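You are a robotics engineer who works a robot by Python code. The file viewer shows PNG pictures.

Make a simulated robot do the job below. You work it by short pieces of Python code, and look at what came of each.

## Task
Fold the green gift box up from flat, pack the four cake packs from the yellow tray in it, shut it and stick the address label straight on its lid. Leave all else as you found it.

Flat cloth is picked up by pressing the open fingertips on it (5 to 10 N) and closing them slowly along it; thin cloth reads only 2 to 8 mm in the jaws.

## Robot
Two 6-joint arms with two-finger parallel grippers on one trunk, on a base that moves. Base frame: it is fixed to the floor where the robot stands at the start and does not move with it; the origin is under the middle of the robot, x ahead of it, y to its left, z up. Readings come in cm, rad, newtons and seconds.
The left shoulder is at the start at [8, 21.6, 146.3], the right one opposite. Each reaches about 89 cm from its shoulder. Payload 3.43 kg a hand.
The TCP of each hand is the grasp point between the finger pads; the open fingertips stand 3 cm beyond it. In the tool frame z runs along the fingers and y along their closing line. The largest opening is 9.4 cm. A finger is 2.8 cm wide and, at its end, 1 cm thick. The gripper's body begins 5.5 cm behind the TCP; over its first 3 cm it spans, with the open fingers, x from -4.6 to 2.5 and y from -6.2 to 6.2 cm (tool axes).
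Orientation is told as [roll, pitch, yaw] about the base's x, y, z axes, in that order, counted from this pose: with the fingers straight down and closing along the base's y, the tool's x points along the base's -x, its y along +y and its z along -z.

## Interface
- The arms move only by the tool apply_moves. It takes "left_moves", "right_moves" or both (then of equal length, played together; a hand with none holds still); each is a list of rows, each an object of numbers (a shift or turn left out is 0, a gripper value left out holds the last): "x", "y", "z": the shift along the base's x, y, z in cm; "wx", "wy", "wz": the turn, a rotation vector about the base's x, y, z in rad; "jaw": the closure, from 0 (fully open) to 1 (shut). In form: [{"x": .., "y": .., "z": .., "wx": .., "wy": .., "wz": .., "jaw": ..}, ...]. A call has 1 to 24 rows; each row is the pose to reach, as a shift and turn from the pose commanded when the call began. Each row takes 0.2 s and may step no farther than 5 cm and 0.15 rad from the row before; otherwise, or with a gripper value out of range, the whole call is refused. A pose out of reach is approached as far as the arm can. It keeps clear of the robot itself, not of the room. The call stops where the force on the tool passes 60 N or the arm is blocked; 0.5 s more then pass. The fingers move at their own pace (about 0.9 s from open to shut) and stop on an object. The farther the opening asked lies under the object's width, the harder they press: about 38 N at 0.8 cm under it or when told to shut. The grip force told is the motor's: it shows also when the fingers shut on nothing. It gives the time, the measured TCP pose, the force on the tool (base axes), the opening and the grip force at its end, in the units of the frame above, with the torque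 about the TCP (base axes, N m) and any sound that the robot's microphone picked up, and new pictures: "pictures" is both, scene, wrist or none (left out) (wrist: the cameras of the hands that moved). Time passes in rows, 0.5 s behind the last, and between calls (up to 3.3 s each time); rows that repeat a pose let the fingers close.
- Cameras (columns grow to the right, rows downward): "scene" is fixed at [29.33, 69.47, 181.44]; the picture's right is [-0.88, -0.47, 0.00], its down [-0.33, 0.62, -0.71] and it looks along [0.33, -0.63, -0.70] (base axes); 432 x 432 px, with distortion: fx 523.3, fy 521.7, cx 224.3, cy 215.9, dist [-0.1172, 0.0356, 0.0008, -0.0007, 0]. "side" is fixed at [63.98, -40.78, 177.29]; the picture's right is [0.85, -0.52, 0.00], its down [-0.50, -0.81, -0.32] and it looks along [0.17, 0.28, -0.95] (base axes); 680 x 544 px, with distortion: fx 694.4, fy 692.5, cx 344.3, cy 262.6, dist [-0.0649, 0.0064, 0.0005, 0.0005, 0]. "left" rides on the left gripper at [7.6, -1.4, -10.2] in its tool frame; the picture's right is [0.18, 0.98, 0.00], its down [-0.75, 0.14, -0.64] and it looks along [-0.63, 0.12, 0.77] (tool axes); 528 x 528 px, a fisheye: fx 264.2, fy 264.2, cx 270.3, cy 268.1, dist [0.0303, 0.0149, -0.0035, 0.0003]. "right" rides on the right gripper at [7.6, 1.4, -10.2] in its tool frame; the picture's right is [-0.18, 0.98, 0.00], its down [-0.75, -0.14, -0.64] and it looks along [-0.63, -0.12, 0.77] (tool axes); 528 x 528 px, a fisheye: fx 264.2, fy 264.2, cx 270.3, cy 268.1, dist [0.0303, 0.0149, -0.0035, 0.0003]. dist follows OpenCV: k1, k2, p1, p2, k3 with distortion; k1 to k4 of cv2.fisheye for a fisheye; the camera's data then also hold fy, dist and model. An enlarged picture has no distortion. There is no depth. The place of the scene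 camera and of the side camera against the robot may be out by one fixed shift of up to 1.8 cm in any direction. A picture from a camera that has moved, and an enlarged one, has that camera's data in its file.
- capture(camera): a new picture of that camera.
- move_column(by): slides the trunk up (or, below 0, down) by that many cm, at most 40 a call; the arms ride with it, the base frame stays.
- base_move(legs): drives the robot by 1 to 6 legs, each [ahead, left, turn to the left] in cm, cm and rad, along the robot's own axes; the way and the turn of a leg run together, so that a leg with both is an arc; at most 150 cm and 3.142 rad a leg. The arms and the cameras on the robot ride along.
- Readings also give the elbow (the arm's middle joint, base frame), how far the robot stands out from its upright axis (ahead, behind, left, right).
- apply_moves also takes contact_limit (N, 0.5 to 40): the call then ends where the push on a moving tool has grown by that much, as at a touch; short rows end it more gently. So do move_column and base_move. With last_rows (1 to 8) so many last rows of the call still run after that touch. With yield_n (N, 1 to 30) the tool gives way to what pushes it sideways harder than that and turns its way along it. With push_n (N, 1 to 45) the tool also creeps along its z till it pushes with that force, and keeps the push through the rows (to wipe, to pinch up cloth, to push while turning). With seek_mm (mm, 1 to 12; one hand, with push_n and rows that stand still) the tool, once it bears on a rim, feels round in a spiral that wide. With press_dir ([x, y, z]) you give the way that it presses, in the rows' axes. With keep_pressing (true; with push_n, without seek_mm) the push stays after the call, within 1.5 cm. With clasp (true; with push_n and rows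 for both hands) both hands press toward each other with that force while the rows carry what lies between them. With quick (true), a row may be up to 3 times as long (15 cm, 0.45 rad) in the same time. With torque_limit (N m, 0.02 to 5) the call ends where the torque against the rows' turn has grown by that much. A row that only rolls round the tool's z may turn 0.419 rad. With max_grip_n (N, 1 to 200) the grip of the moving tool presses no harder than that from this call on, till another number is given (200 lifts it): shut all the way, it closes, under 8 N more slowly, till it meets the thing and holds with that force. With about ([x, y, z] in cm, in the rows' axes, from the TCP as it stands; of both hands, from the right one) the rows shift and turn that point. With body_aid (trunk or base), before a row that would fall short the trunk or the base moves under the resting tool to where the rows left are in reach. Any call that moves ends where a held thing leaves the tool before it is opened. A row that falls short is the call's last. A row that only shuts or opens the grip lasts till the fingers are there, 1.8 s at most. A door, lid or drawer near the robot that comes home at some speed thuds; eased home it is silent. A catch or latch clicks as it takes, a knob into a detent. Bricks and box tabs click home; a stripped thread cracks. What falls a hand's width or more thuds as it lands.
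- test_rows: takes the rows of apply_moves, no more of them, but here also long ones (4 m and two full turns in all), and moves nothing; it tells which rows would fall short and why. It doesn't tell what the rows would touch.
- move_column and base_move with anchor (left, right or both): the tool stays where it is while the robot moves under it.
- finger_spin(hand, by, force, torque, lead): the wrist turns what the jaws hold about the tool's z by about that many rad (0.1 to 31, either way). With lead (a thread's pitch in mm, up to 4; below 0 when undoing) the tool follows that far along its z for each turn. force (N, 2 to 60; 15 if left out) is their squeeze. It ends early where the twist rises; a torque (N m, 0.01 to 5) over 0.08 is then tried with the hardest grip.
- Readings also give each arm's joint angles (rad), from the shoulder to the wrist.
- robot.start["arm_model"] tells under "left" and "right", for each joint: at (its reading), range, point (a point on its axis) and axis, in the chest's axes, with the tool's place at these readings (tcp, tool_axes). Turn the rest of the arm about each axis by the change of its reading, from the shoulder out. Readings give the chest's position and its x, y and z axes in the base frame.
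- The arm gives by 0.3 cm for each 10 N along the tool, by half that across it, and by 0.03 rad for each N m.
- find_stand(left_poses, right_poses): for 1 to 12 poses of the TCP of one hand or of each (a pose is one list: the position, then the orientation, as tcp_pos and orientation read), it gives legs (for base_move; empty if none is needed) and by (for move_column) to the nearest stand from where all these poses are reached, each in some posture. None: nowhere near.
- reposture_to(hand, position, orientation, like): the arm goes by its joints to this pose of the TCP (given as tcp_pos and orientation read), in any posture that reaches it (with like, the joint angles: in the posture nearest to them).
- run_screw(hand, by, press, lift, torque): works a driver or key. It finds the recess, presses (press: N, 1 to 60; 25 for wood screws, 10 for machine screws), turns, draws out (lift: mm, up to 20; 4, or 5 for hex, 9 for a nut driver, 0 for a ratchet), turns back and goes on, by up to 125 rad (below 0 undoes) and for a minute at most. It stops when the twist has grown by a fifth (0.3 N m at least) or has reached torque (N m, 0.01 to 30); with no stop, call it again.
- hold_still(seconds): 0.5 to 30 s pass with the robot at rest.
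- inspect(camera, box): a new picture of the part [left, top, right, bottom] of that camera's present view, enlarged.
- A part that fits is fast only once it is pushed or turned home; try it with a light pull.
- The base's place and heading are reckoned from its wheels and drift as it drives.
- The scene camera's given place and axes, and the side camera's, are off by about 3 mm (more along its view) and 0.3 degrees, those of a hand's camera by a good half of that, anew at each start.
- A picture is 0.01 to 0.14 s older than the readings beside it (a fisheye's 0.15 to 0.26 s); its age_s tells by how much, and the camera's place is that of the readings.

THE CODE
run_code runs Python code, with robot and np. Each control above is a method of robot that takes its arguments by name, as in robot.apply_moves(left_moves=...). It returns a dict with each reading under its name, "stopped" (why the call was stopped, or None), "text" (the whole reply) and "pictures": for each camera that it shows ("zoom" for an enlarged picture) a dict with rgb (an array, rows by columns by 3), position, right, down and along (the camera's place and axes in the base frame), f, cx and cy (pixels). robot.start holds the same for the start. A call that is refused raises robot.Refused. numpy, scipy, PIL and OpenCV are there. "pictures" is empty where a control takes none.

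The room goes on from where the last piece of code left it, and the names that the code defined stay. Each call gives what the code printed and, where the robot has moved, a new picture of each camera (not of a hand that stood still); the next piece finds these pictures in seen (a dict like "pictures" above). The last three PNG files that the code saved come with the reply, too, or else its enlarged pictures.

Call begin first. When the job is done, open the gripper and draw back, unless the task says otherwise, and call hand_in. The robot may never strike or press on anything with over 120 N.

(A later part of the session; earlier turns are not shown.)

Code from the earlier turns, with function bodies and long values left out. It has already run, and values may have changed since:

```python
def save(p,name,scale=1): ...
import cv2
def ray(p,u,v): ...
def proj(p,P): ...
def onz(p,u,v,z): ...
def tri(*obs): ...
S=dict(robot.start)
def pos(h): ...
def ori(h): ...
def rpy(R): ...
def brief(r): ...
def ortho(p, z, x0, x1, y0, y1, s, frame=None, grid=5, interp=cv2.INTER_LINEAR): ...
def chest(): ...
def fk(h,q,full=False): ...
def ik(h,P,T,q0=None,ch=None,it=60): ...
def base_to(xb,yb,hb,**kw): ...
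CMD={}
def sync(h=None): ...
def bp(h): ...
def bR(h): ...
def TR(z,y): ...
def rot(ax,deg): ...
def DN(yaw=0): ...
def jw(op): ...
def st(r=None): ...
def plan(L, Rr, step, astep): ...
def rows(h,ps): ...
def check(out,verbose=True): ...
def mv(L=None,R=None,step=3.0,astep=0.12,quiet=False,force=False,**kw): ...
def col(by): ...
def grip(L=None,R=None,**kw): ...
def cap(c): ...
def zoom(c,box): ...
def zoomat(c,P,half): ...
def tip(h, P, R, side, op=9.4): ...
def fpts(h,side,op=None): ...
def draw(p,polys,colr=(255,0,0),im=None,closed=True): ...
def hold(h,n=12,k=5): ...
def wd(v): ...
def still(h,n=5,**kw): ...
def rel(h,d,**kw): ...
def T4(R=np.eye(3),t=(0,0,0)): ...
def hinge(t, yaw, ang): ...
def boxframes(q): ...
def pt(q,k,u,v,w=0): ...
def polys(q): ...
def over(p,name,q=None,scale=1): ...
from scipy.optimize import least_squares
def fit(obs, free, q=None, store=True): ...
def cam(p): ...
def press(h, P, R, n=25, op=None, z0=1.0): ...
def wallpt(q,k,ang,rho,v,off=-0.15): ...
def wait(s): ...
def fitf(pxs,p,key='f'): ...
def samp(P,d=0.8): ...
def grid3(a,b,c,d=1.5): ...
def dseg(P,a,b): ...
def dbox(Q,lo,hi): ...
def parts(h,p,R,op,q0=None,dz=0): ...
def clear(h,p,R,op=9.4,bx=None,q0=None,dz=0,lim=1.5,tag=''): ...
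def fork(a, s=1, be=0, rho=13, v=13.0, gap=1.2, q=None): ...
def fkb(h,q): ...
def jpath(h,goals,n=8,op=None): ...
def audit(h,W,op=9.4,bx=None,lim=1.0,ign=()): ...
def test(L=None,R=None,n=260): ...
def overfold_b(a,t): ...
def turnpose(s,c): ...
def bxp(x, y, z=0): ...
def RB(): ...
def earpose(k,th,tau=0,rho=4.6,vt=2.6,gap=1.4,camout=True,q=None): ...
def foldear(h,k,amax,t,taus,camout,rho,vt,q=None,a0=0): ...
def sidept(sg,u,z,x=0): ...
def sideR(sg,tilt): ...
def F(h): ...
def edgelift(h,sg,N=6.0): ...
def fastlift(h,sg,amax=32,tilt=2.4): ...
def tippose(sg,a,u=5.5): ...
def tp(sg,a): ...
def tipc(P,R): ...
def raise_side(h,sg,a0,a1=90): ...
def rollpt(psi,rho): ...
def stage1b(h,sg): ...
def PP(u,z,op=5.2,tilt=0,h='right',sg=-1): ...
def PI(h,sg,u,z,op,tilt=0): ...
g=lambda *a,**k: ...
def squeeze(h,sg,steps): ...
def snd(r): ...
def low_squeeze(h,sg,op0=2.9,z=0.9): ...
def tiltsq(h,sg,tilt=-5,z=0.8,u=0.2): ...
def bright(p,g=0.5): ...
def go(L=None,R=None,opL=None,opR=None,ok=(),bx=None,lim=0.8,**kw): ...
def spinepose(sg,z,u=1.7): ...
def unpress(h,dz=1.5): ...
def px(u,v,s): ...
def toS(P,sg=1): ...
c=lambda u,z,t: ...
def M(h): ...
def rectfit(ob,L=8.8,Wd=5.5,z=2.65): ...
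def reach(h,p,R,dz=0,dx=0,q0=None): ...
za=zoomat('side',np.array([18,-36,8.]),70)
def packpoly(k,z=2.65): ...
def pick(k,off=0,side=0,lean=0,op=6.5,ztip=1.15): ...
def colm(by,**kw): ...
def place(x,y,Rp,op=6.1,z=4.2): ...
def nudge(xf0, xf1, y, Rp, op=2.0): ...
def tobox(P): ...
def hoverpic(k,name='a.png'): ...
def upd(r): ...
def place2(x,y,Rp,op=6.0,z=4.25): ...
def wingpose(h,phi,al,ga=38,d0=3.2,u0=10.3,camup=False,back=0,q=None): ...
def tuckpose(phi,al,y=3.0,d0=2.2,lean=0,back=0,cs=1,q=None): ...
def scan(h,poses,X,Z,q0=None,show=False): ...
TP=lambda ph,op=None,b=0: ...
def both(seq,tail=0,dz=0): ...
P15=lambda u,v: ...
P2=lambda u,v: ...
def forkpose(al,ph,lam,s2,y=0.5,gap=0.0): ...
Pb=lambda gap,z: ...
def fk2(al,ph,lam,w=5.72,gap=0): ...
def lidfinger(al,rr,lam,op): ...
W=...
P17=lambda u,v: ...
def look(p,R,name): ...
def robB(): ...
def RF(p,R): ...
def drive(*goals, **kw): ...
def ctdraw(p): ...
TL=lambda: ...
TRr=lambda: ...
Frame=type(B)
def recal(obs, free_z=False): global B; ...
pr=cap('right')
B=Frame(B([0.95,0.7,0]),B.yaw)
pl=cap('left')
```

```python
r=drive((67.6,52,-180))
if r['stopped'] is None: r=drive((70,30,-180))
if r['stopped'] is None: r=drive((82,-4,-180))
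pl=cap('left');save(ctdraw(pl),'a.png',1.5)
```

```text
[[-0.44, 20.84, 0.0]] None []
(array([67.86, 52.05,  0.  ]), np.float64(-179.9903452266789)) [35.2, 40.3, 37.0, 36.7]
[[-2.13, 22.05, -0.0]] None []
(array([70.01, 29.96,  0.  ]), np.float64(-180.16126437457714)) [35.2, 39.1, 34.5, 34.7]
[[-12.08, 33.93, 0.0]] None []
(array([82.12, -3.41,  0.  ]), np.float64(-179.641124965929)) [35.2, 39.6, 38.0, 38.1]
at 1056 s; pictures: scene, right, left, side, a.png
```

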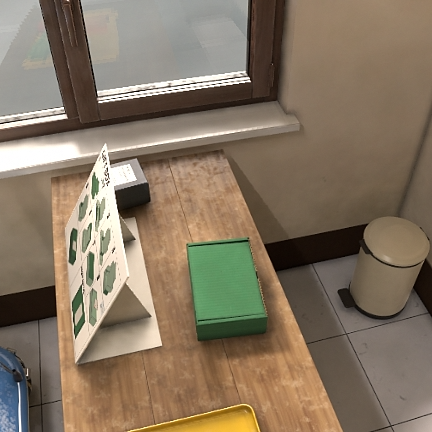

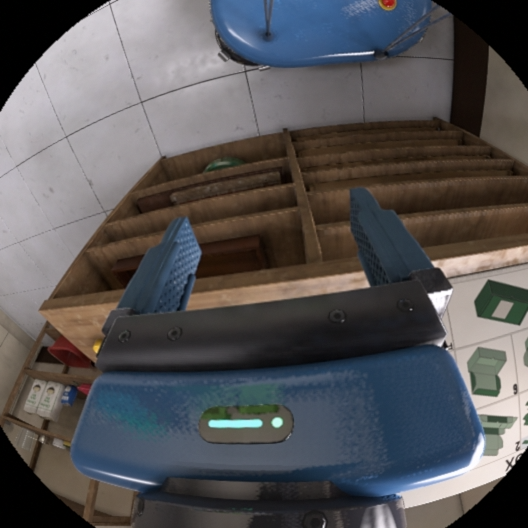

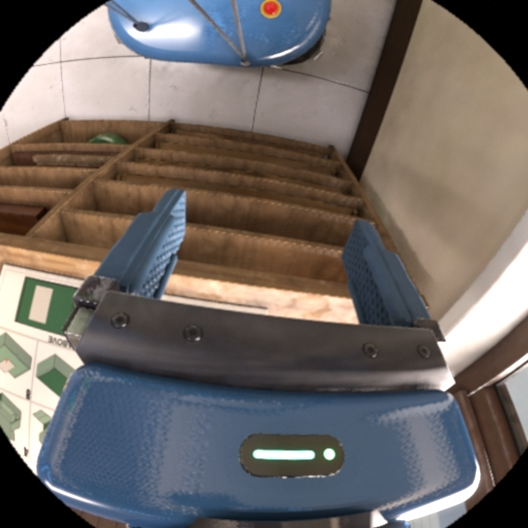

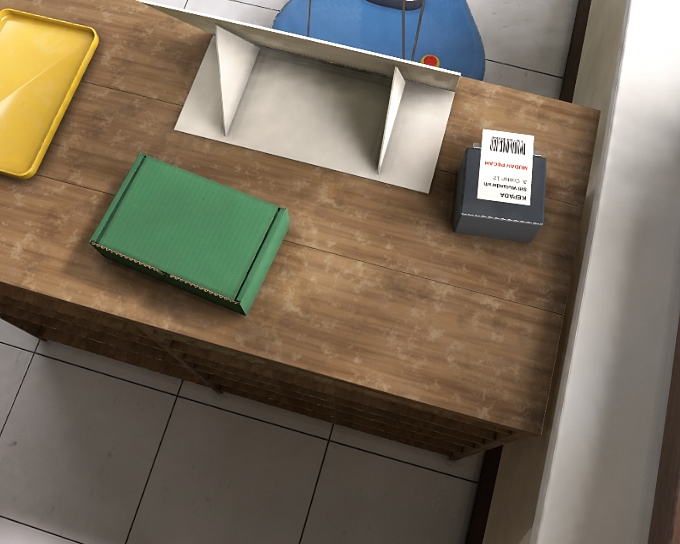

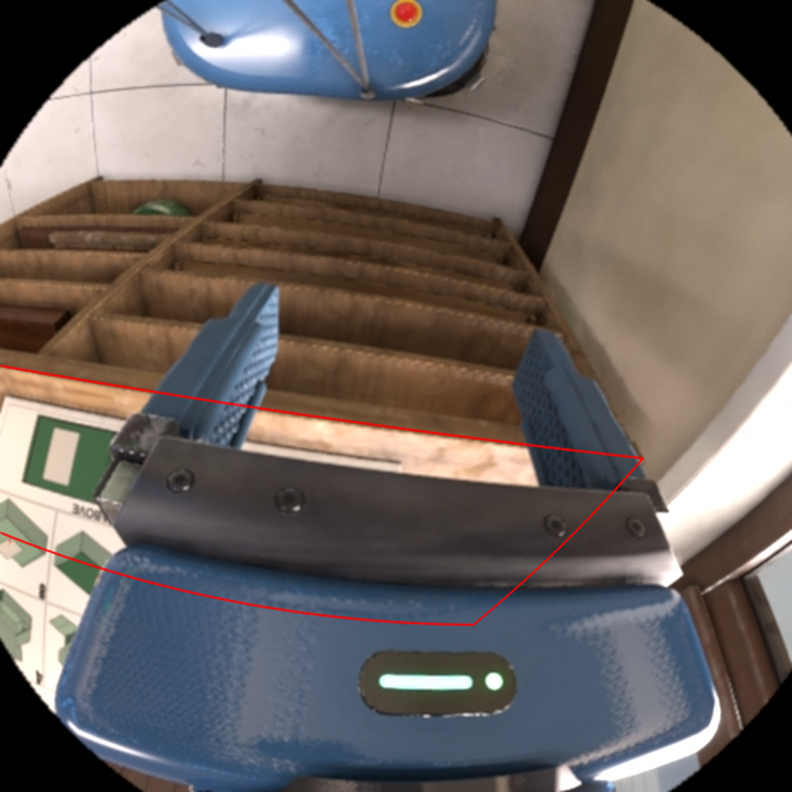

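```python
RZ=rot('z',180)
go(R=jpath('right',[(np.array([44,0,24.]),RZ@rot('y',-60)@DN(0))],n=4,op=9.4)+[(None,None)]*3,L=jpath('left',[(np.array([34,-35,17.]),RZ@rot('y',-45)@DN(0))],n=4,op=9.4)+[(None,None)]*3,quiet=True,lim=3)
pr=cap('right');pl=cap('left');save(ctdraw(pl),'a.png',1.5)
zl1=zoom('left',[140,40,400,300]);save(bright(zl1,0.7),'b.png',1.7)
# rectified card from the right camera
A0=np.array([33.8,16.0,0.3]);ex=np.array([0,-1.,0]);ey=np.array([18.3-33.8,0,26.4]);ey/=np.linalg.norm(ey)
uu,vv=np.meshgrid(np.linspace(44,-2,1100),np.linspace(32,-2,815))
uv=proj(pr,A0+uu[...,None]*ex+vv[...,None]*ey).astype(np.float32)
save(cv2.remap(pr['rgb'],uv[...,0],uv[...,1],cv2.INTER_CUBIC),'c.png')
```

```text
audit left {}
audit right {}
at 1060 s; pictures: scene, right, left, side, a.png, b.png, c.png
```

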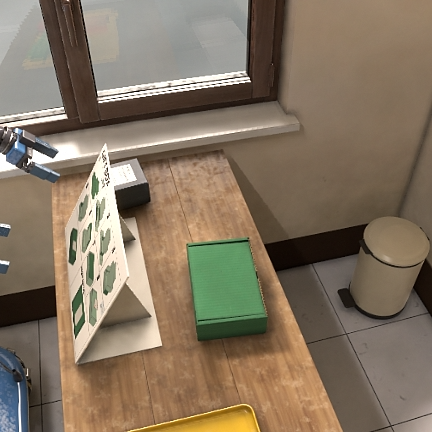

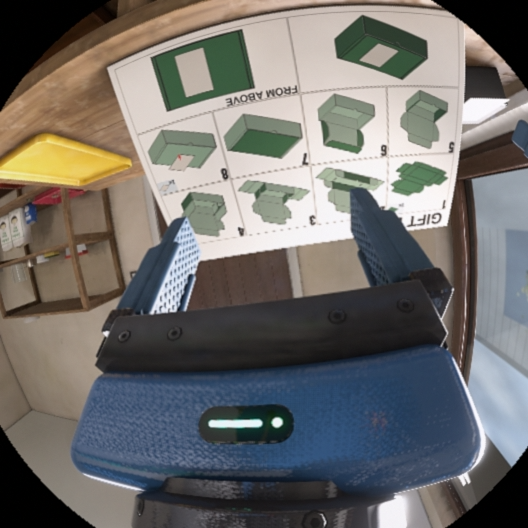

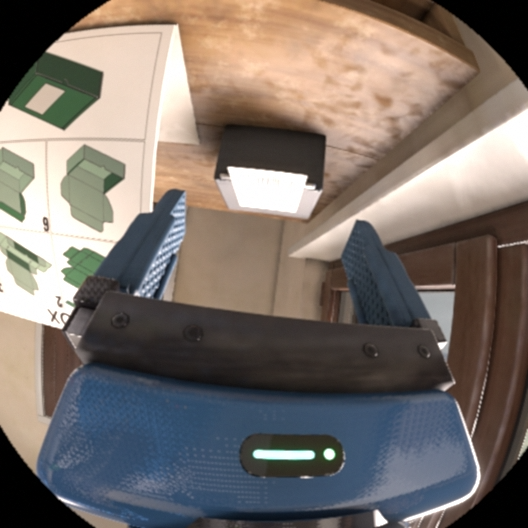

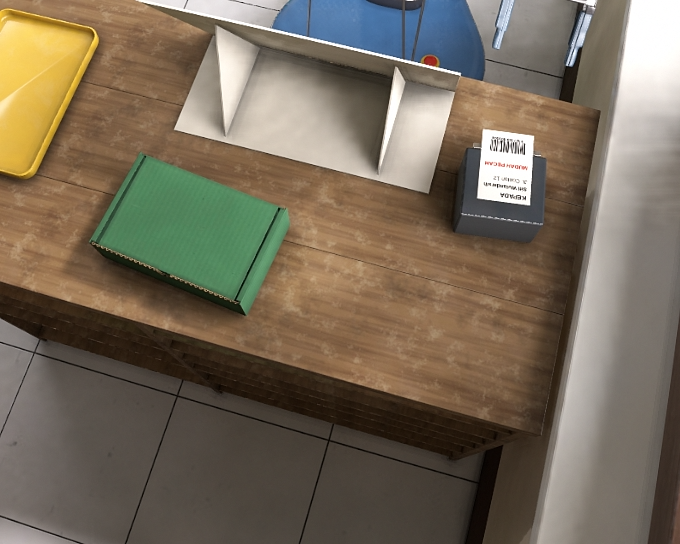

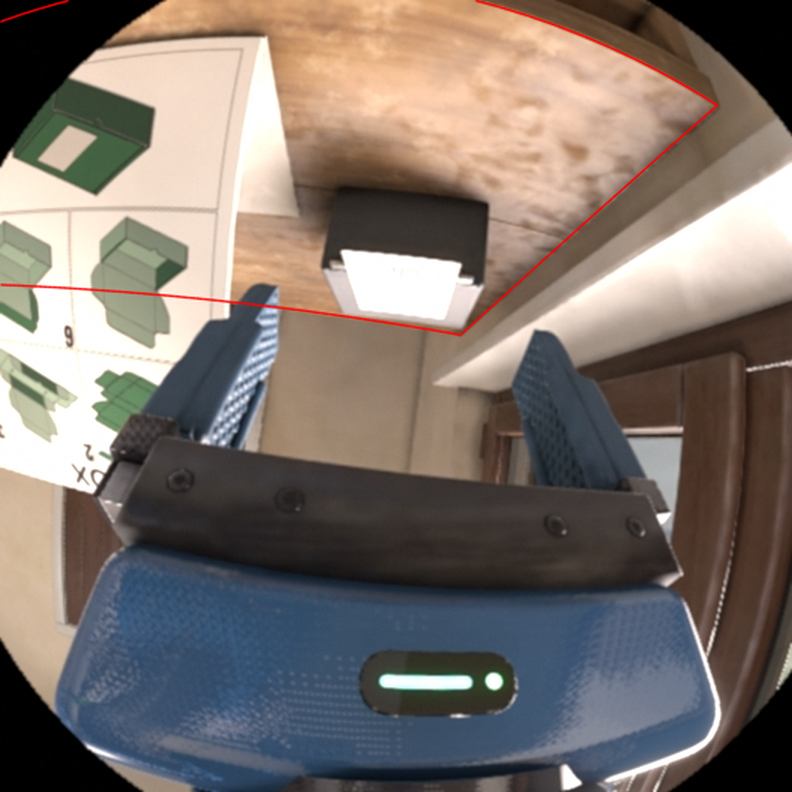

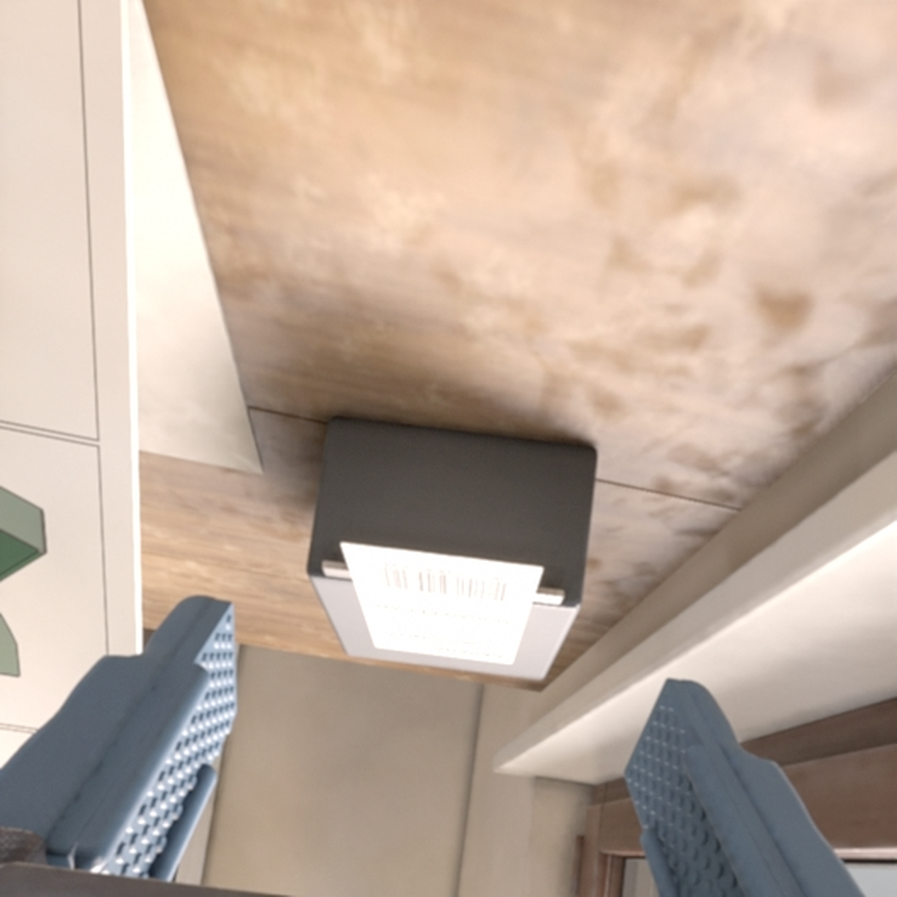

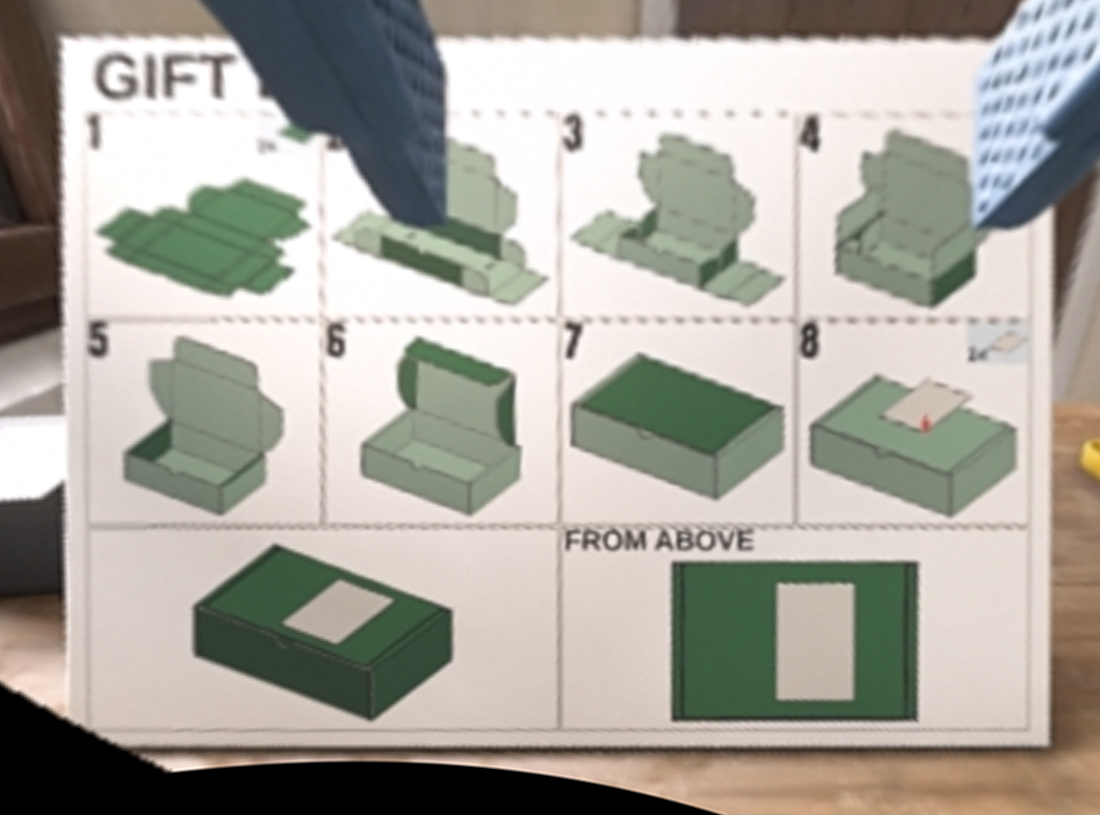

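```python
psc=cap('scene');print('sill',tri((pl,*P15(433,382)),(psc,300,127)))
pr_keep=pr
go(R=jpath('right',[RF([31,-19,16],rot('y',-10)@DN(0))],n=4,op=9.4),L=jpath('left',[(np.array([23,-36.5,17.]),RZ@rot('y',-22)@DN(0))],n=4,op=9.4)+[(None,None)]*3,quiet=True,lim=2)
zl2=zoom('left',[140,30,400,290]);save(zl2,'b.png',1.7)
```

```text
sill (array([-42.79, -49.93,   4.43]), [0.3, 0.3])
audit left {}
audit right {}
at 1062 s; pictures: scene, right, left, side, b.png
```

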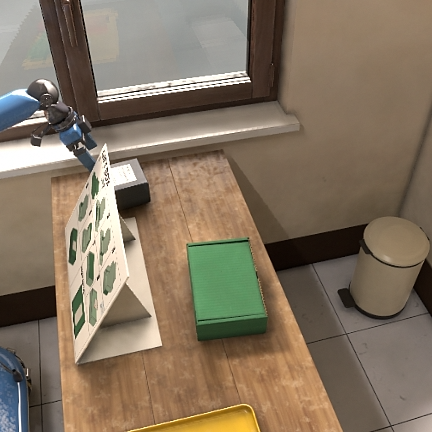

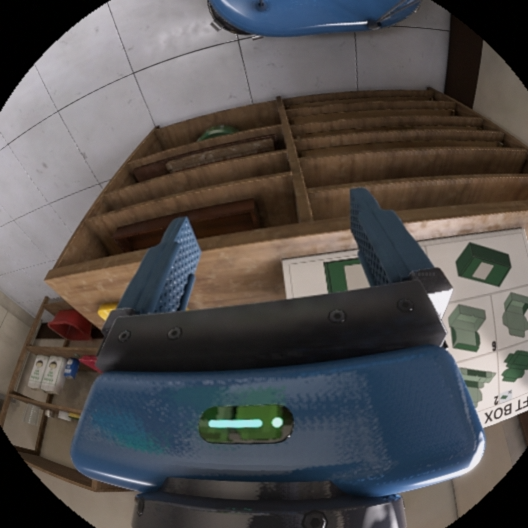

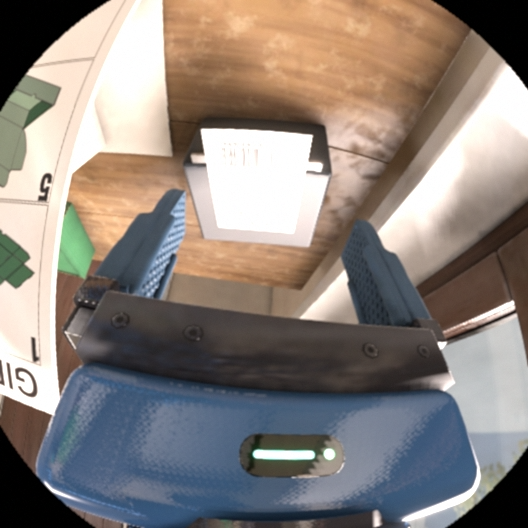

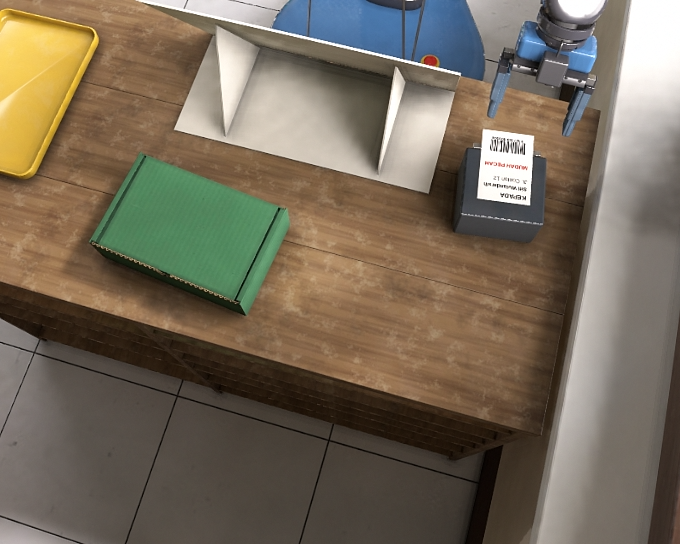

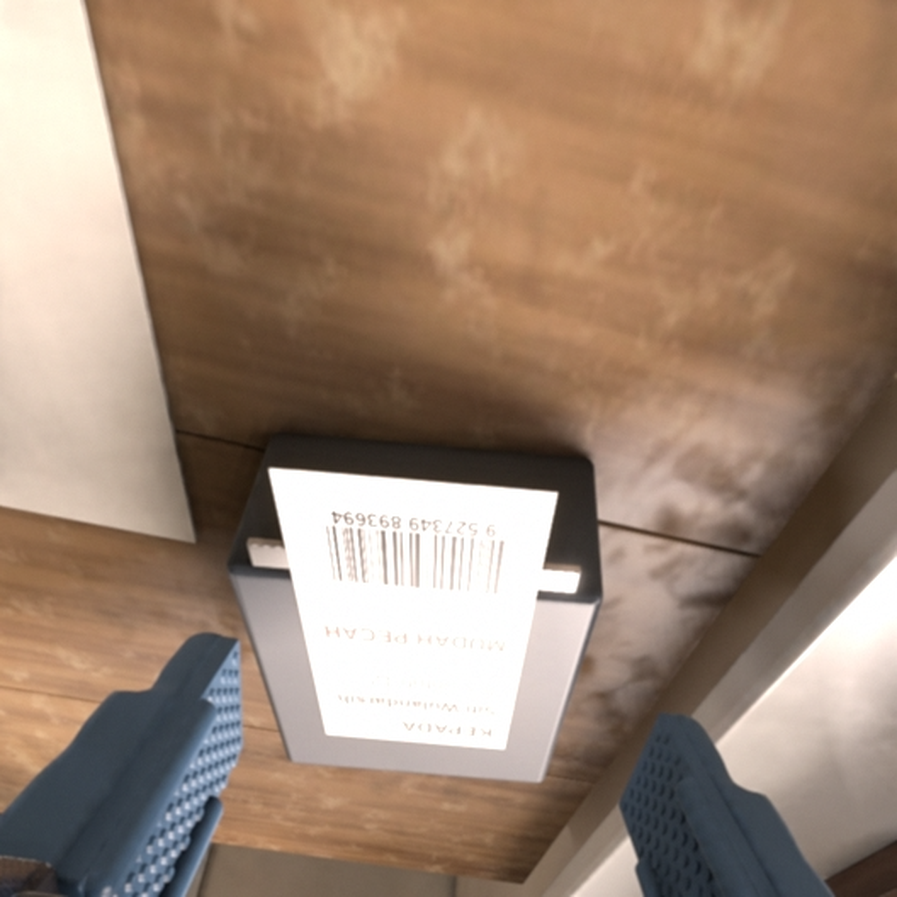

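```python
pairs={'f+':((341,543),(269,468)),'f-':((543,567),(558,493)),'n+':((375,647),(325,735)),'n-':((513,664),(505,749)),'pl+':((322,562),(247,540)),'pl-':((564,591),(581,568))}
L2={}
for k,(a,b) in pairs.items():
    t=tri((zl1,*P17(*a)),(zl2,*P17(*b)));L2[k]=t[0];print(k,t,onz(zl2,*P17(*b),7.75).round(2))
print('side cam',{k:onz(za,*P15(*u),7.75).round(2) for k,u in {'n+':(303,645),'n-':(685,695),'f-':(717,191),'f+':(348,144),'pl+':(277,243),'pl-':(767,303)}.items()})
def LR(yaw,pitch=0): return rot('z',yaw)@rot('y',-90+pitch)@DN(-90)
c_,C_=chest();cb=B.inv(c_);print(cb)
def scan2(h,poses,dz,q0,show=True):
    q=q0
    for p,R in poses:
        q,e,pts=ik(h,B(np.array(p,float)),B.R@R,q,(c_+[0,0,dz],C_),it=200);print('  ',dz,round(e,1),q[[0,1,3,4,5,6]],B.inv(pts[3]))
for dz in(0,-10,-20,-30):
    scan2('left',[([31,-34,7.75],LR(188.5)),([25,-35,7.75],LR(188.5)),([25,-35,13],LR(188.5))],dz,[0.3,0,0,1.5,1.5,-0.6,-3.0+1.5*0])
    scan2('left',[([31,-34,7.75],LR(188.5)),([25,-35,7.75],LR(188.5))],dz,[0.3,0,0,1.5,0,0.5,-1.5])
```

```text
f+ (array([ 23.13, -30.91,   7.58]), [0.01, 0.01]) [ 23.25 -30.94   7.75]
f- (array([ 24.11, -38.55,   7.52]), [0.04, 0.04]) [ 24.26 -38.54   7.75]
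n+ (array([ 11.4 , -32.38,   7.52]), [0.02, 0.02]) [ 11.71 -32.4    7.75]
n- (array([ 12.51, -40.13,   7.53]), [0.02, 0.02]) [ 12.81 -40.08   7.75]
pl+ (array([ 20.44, -29.97,   7.24]), [0.02, 0.02]) [ 20.86 -30.11   7.75]
pl- (array([ 21.76, -40.09,   7.18]), [0.04, 0.04]) [ 22.19 -39.96   7.75]
side cam {'n+': array([ 12.03, -33.02,   7.75]), 'n-': array([ 13.02, -40.5 ,   7.75]), 'f-': array([ 24.25, -39.02,   7.75]), 'f+': array([ 23.27, -31.53,   7.75]), 'pl+': array([ 20.64, -30.61,   7.75]), 'pl-': array([ 22.  , -40.47,   7.75])}
[82.18 -3.28 67.86]
   0 44.7 [ 0.2  -0.09  1.03  2.86 -0.53 -3.  ] [ 74.06 -24.95  31.45]
   0 44.8 [ 0.18  0.08  0.84  2.86 -0.52 -3.  ] [ 67.93 -26.1   32.04]
   0 43.9 [ 0.22 -0.01  1.11  2.86 -0.43 -3.  ] [ 71.21 -25.6   31.59]
   0 0.0 [ 0.25 -0.03  0.88 -0.16  0.73 -1.45] [ 71.94 -25.52  31.53]
   0 0.0 [ 0.23  0.18  0.6  -0.13  0.79 -1.48] [ 64.46 -27.3   32.9 ]
   -10 41.1 [ 0.26 -0.24  1.47  2.78 -0.35 -3.  ] [ 79.1  -23.59  21.78]
   -10 42.4 [ 0.24 -0.08  1.32  2.83 -0.33 -3.  ] [ 73.4  -25.12  21.46]
   -10 31.8 [ 0.24 -0.13  1.56  2.48 -0.17 -3.  ] [ 75.3  -24.65  21.46]
   -10 0.0 [ 0.25 -0.24  1.47 -0.32  0.35 -1.27] [ 79.06 -23.65  21.77]
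   -10 0.0 [ 0.23 -0.07  1.32 -0.28  0.34 -1.31] [ 73.34 -25.13  21.46]
   -20 8.8 [ 0.25 -0.32  1.87  1.72 -0.11 -3.  ] [ 81.88 -22.89  12.29]
   -20 3.2 [ 0.23 -0.15  1.72  1.54 -0.09 -3.  ] [ 76.13 -24.45  11.49]
   -20 0.0 [ 0.23 -0.16  1.89  0.51 -0.19 -2.07] [ 76.3  -24.41  11.5 ]
   -20 0.0 [ 0.25 -0.32  1.86 -1.33  0.11 -0.24] [ 81.88 -22.9   12.29]
   -20 0.0 [ 0.23 -0.15  1.72 -1.55  0.09 -0.02] [ 76.12 -24.45  11.49]
   -30 0.0 [ 0.25 -0.31  2.17  0.37 -0.31 -1.92] [ 81.73 -22.94   2.26]
   -30 0.0 [ 0.23 -0.14  2.03  0.29 -0.33 -1.84] [ 75.73 -24.55   1.48]
   -30 0.0 [ 0.23 -0.1   2.16  0.19 -0.49 -1.74] [ 74.24 -24.91   1.45]
   -30 0.0 [ 0.25 -0.31  2.17  0.37 -0.31 -1.92] [ 81.73 -22.94   2.26]
   -30 0.0 [ 0.23 -0.14  2.03  0.29 -0.33 -1.84] [ 75.73 -24.55   1.48]
at 1062 s; pictures: none, as the robot has not moved
```

```python
LE=(L2['f+']+L2['f-'])/2;LE[2]=7.55;YL=187.4;RL0=LR(YL)
go(L=[(np.array([33,-35,20.]),RZ@rot('y',-30)@DN(0),4.0)]+jpath('left',[(np.array([42,-32,30.]),LR(184,45))],n=5,op=4.0),quiet=True,lim=2)
colm(-18)
go(L=jpath('left',[(np.array([41,-32,29.]),LR(185,12))],n=4,op=4.0),quiet=True,lim=2)
colm(-19);print(S['left_joint angles'])
def lp(depth,dz=0,R=None):
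    R=RL0 if R is None else R
    return LE+R[:,2]*(depth-3)+[0,0,dz],R
W=[(*lp(-8,0.5),3.0),(*lp(-3.0),3.0)]
test(L=[w[:2] for w in W]+[lp(1.9),lp(1.9,5)])
go(L=W+[(None,None)]*4,quiet=True,lim=1.2);st();print(CMD['left'][0],S['left_joint angles'])
pl=cap('left');zl3=zoom('left',[160,90,380,310]);save(zl3,'b.png',1.7)
```

```text
audit left {}
col None -17.85 [ 41.85 -31.94  12.  ] [ 42. -32.  12.] [51.11 15.46 -1.9 ]
Traceback (most recent call last):
  File "code185", line 4, in <module>
    go(L=jpath('left',[(np.array([41,-32,29.]),LR(185,12))],n=4,op=4.0),quiet=True,lim=2)
         ~~~~~^^^^^^^^^^^^^^^^^^^^^^^^^^^^^^^^^^^^^^^^^^^^^^^^^^^^^^^^^
  File "code40", line 7, in jpath
    if e>0.2: raise RuntimeError(f'goal unreachable {g[0]} {e} {q1}')
              ^^^^^^^^^^^^^^^^^^^^^^^^^^^^^^^^^^^^^^^^^^^^^^^^^^^^^^^
RuntimeError: goal unreachable [ 41. -32.  29.] 8.893615387719407 [ 0.37 -0.47  0.    2.57  0.36 -0.93 -1.85]
at 1070 s; pictures: scene, right, left, side
```

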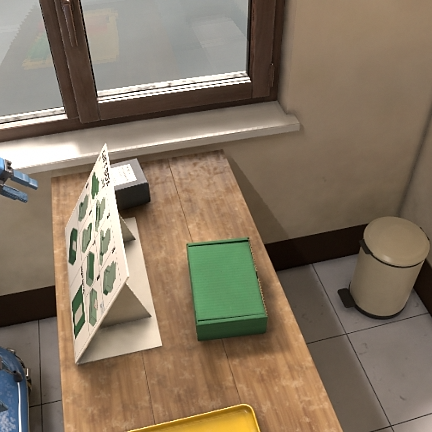

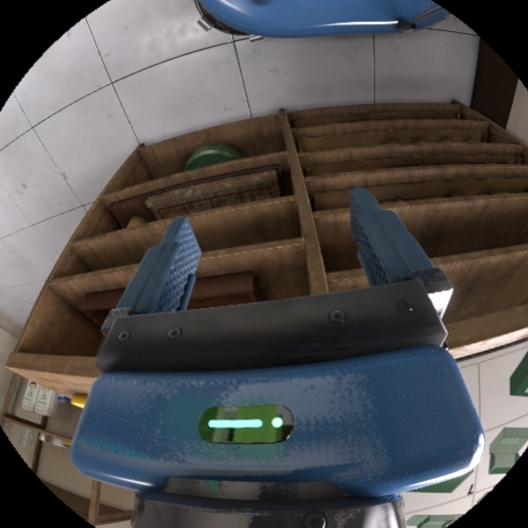

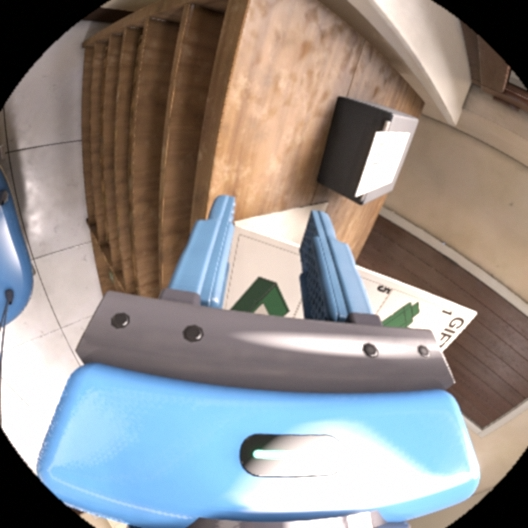

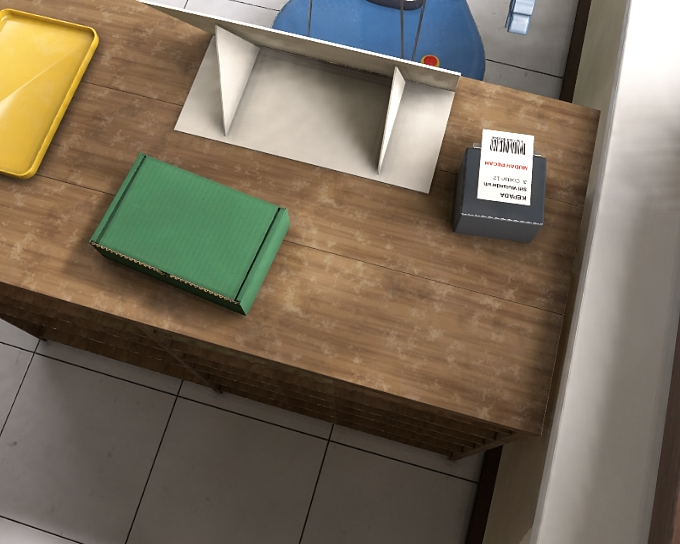

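```python
go(L=jpath('left',[(np.array([33,-34,28.]),LR(186,8))],n=4,op=4.0),quiet=True,lim=2)
colm(-18);print(S['left_joint angles'])
def lp(depth,dz=0,R=None):
    R=RL0 if R is None else R
    return LE+R[:,2]*(depth-3)+[0,0,dz],R
W=[(*lp(-5,0.5),3.0),(*lp(-2.5),3.0)]
test(L=[w[:2] for w in W]+[lp(1.9),lp(1.9,5)])
go(L=W+[(None,None)]*4,quiet=True,lim=1.2);st();print(CMD['left'][0],S['left_joint angles'])
pl=cap('left');zl3=zoom('left',[160,90,380,310]);save(zl3,'b.png',1.7)
```

```text
audit left {}
col None -17.95 [ 32.8  -33.88  10.03] [ 33. -34.  10.] [ 51.06  15.37 -19.83]
[0.305, -0.229, 0.0, 2.477, 0.278, -0.838, -1.787]
every row is in reach
audit left {}
 l p=[ 28.93 -33.77   7.42] z=[-0.99 -0.13  0.  ] y=[0. 0. 1.] F=[-0.38 -0.46  0.  ] M=[-0.04  0.03  0.  ] op=3.04 g=0.0
 r p=[ 51.07  15.38 -19.88] z=[-0.17 -0.   -0.98] y=[ 0.01 -1.    0.  ] F=[-0.19 -0.23  0.1 ] M=[-0.01 -0.01  0.02] op=9.35 g=0.0
[ 29.08 -34.02   7.55] [0.237, -0.209, 0.0, 2.267, 0.244, -0.499, -1.785]
at 1077 s; pictures: scene, right, left, side, b.png
```

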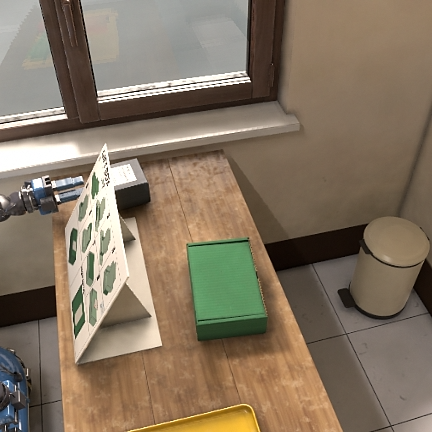

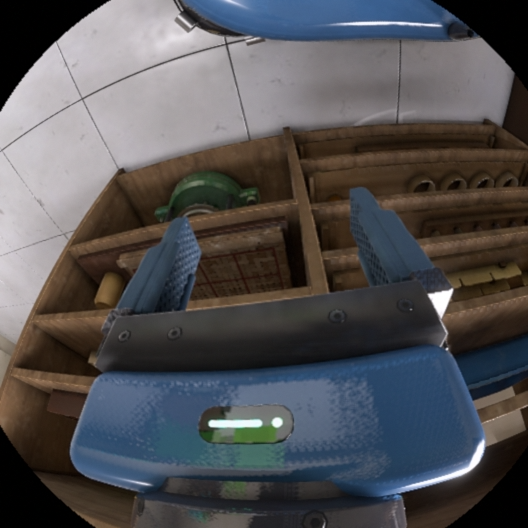

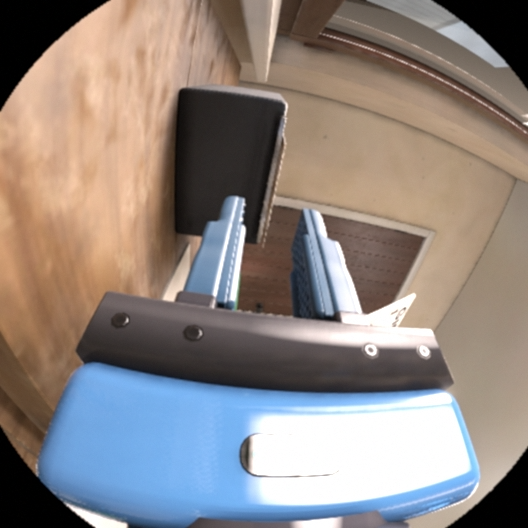

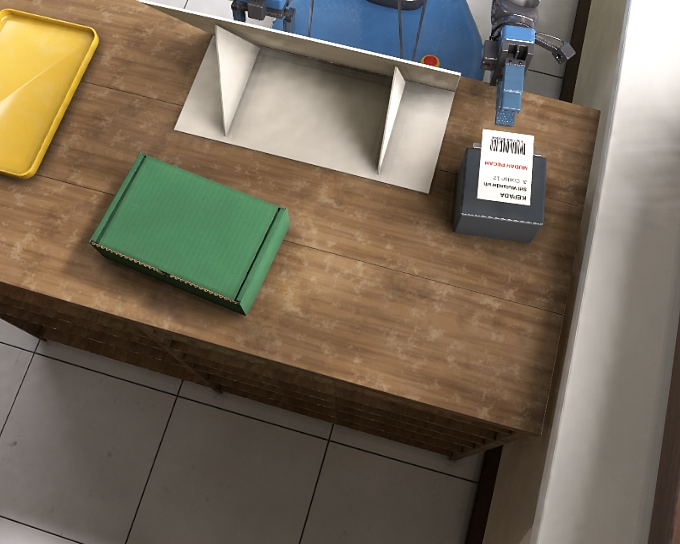

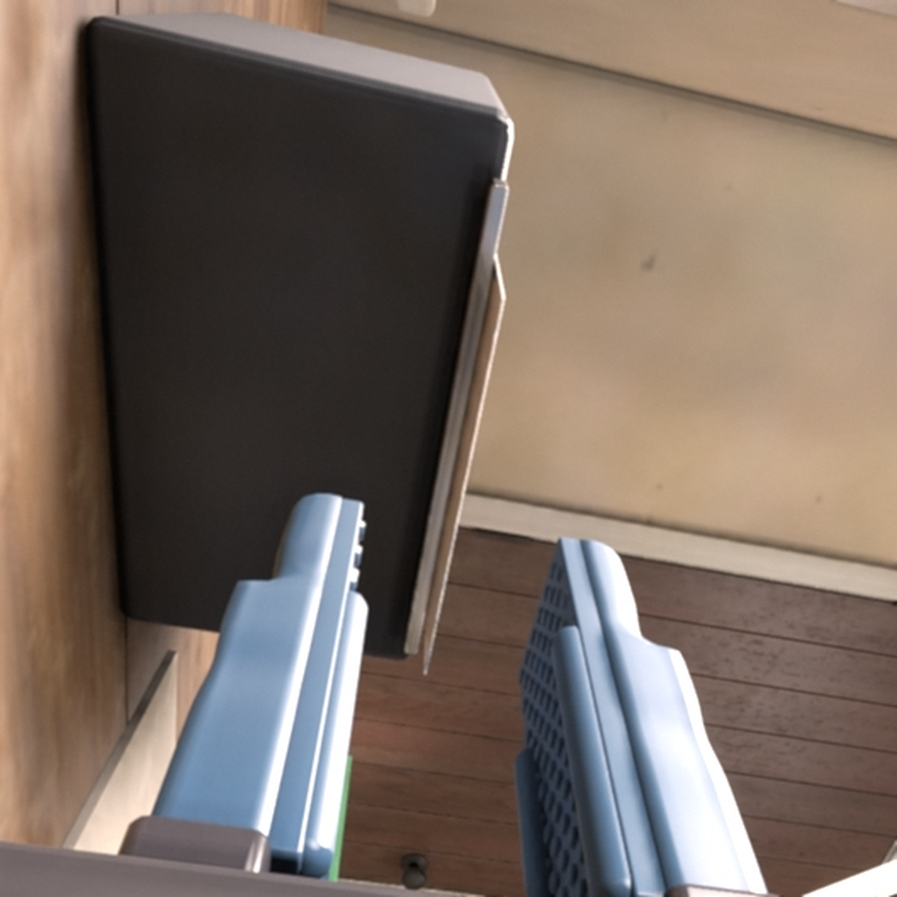

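```python
import inspect as _i
p=cap('left'); save(p,'l0.png',1.5)
```

```text
at 1077 s; pictures: l0.png
```

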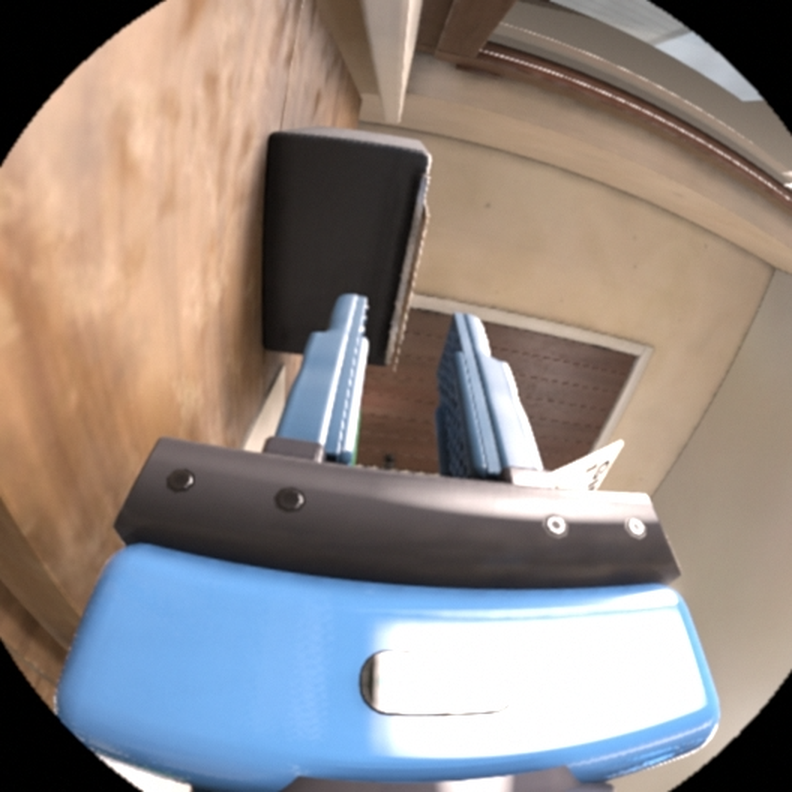

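```python
zs=zoomat('side',LE,70); save(zs,'zs.png')
ps=cap('side'); save(ps,'s.png',1.3)
zl=zoom('left',[190,100,350,260]); save(zl,'zl.png',1.5)
st()
```

```text
l p=[ 28.93 -33.77   7.42] z=[-0.99 -0.13  0.  ] y=[0. 0. 1.] F=[-0.38 -0.46  0.  ] M=[-0.04  0.03  0.  ] op=3.04 g=0.0
 r p=[ 51.07  15.38 -19.88] z=[-0.17 -0.   -0.98] y=[ 0.01 -1.    0.  ] F=[-0.19 -0.23  0.1 ] M=[-0.01 -0.01  0.02] op=9.35 g=0.0
at 1077 s; pictures: zs.png, s.png, zl.png
```

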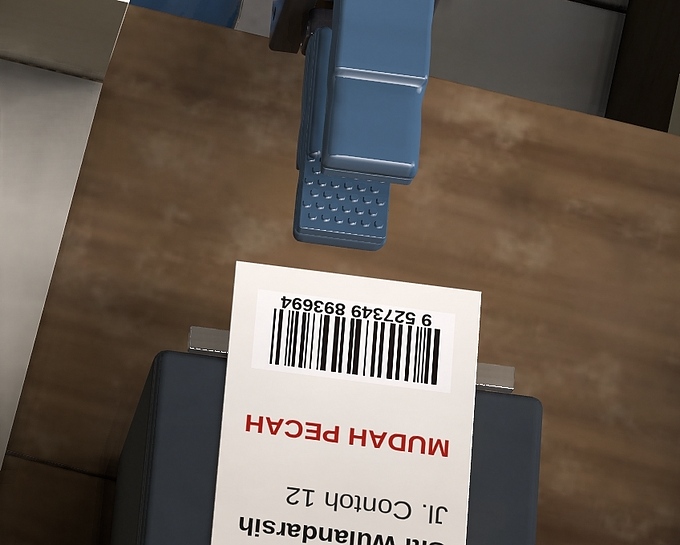

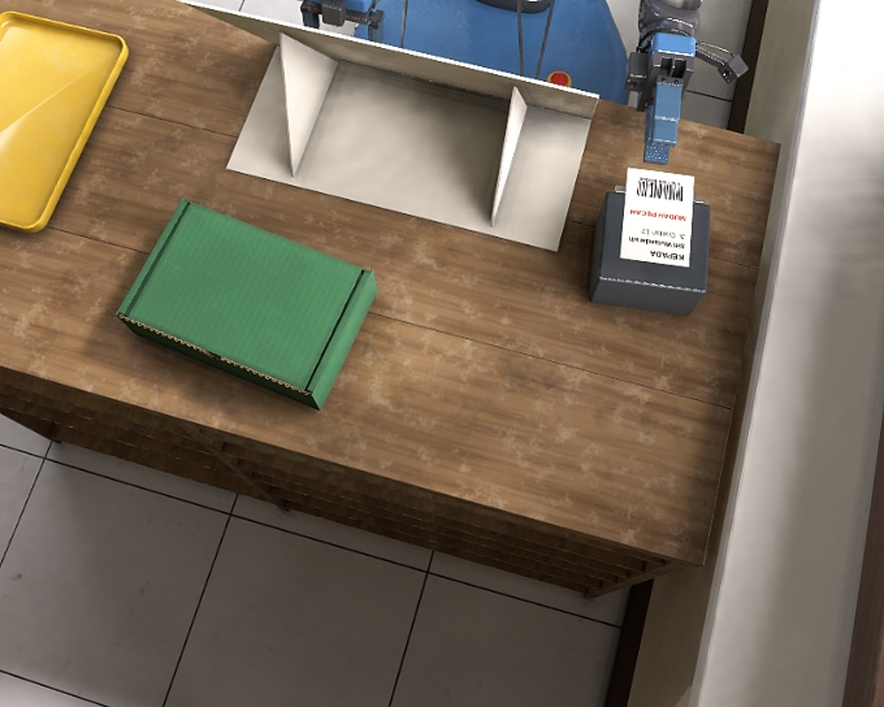

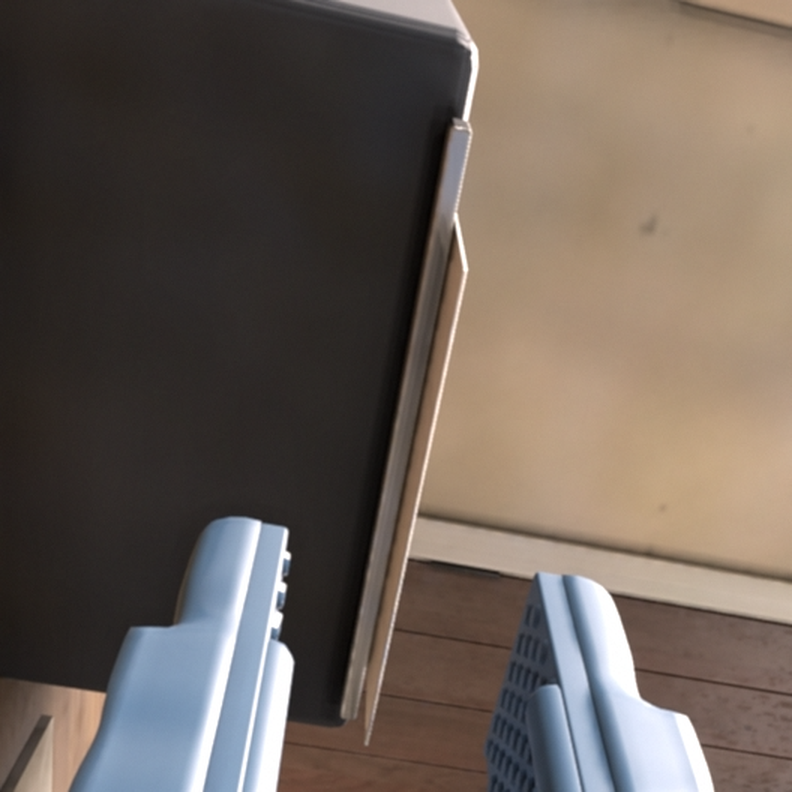

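```python
sync()
mv(L=[lp(0.6)],step=0.8,contact_limit=4)
still('left',4)
zs=zoomat('side',LE,70); save(zs,'zs.png')
zl=zoom('left',[190,100,350,260]); save(zl,'zl.png',1.5)
```

```text
t=1079.0 stop=None
 l p=[ 26.07 -34.55   7.52] z=[-0.99 -0.13  0.  ] y=[0. 0. 1.] F=[-0.01  0.14  0.1 ] M=[ 0.02 -0.03  0.02] op=3.04 g=0.1
 r p=[ 51.07  15.35 -19.95] z=[-0.17 -0.   -0.98] y=[ 0.01 -1.    0.  ] F=[ 0.1  -0.35 -1.2 ] M=[ 0.01 -0.01  0.02] op=9.35 g=0.0
l p [ 26.09 -34.55   7.5 ] cmd [ 26.   -34.42   7.55] F [-0.47  0.53 -0.4 ] M [-0.04  0.    0.  ] None
at 1080 s; pictures: scene, left, side, zs.png, zl.png
```

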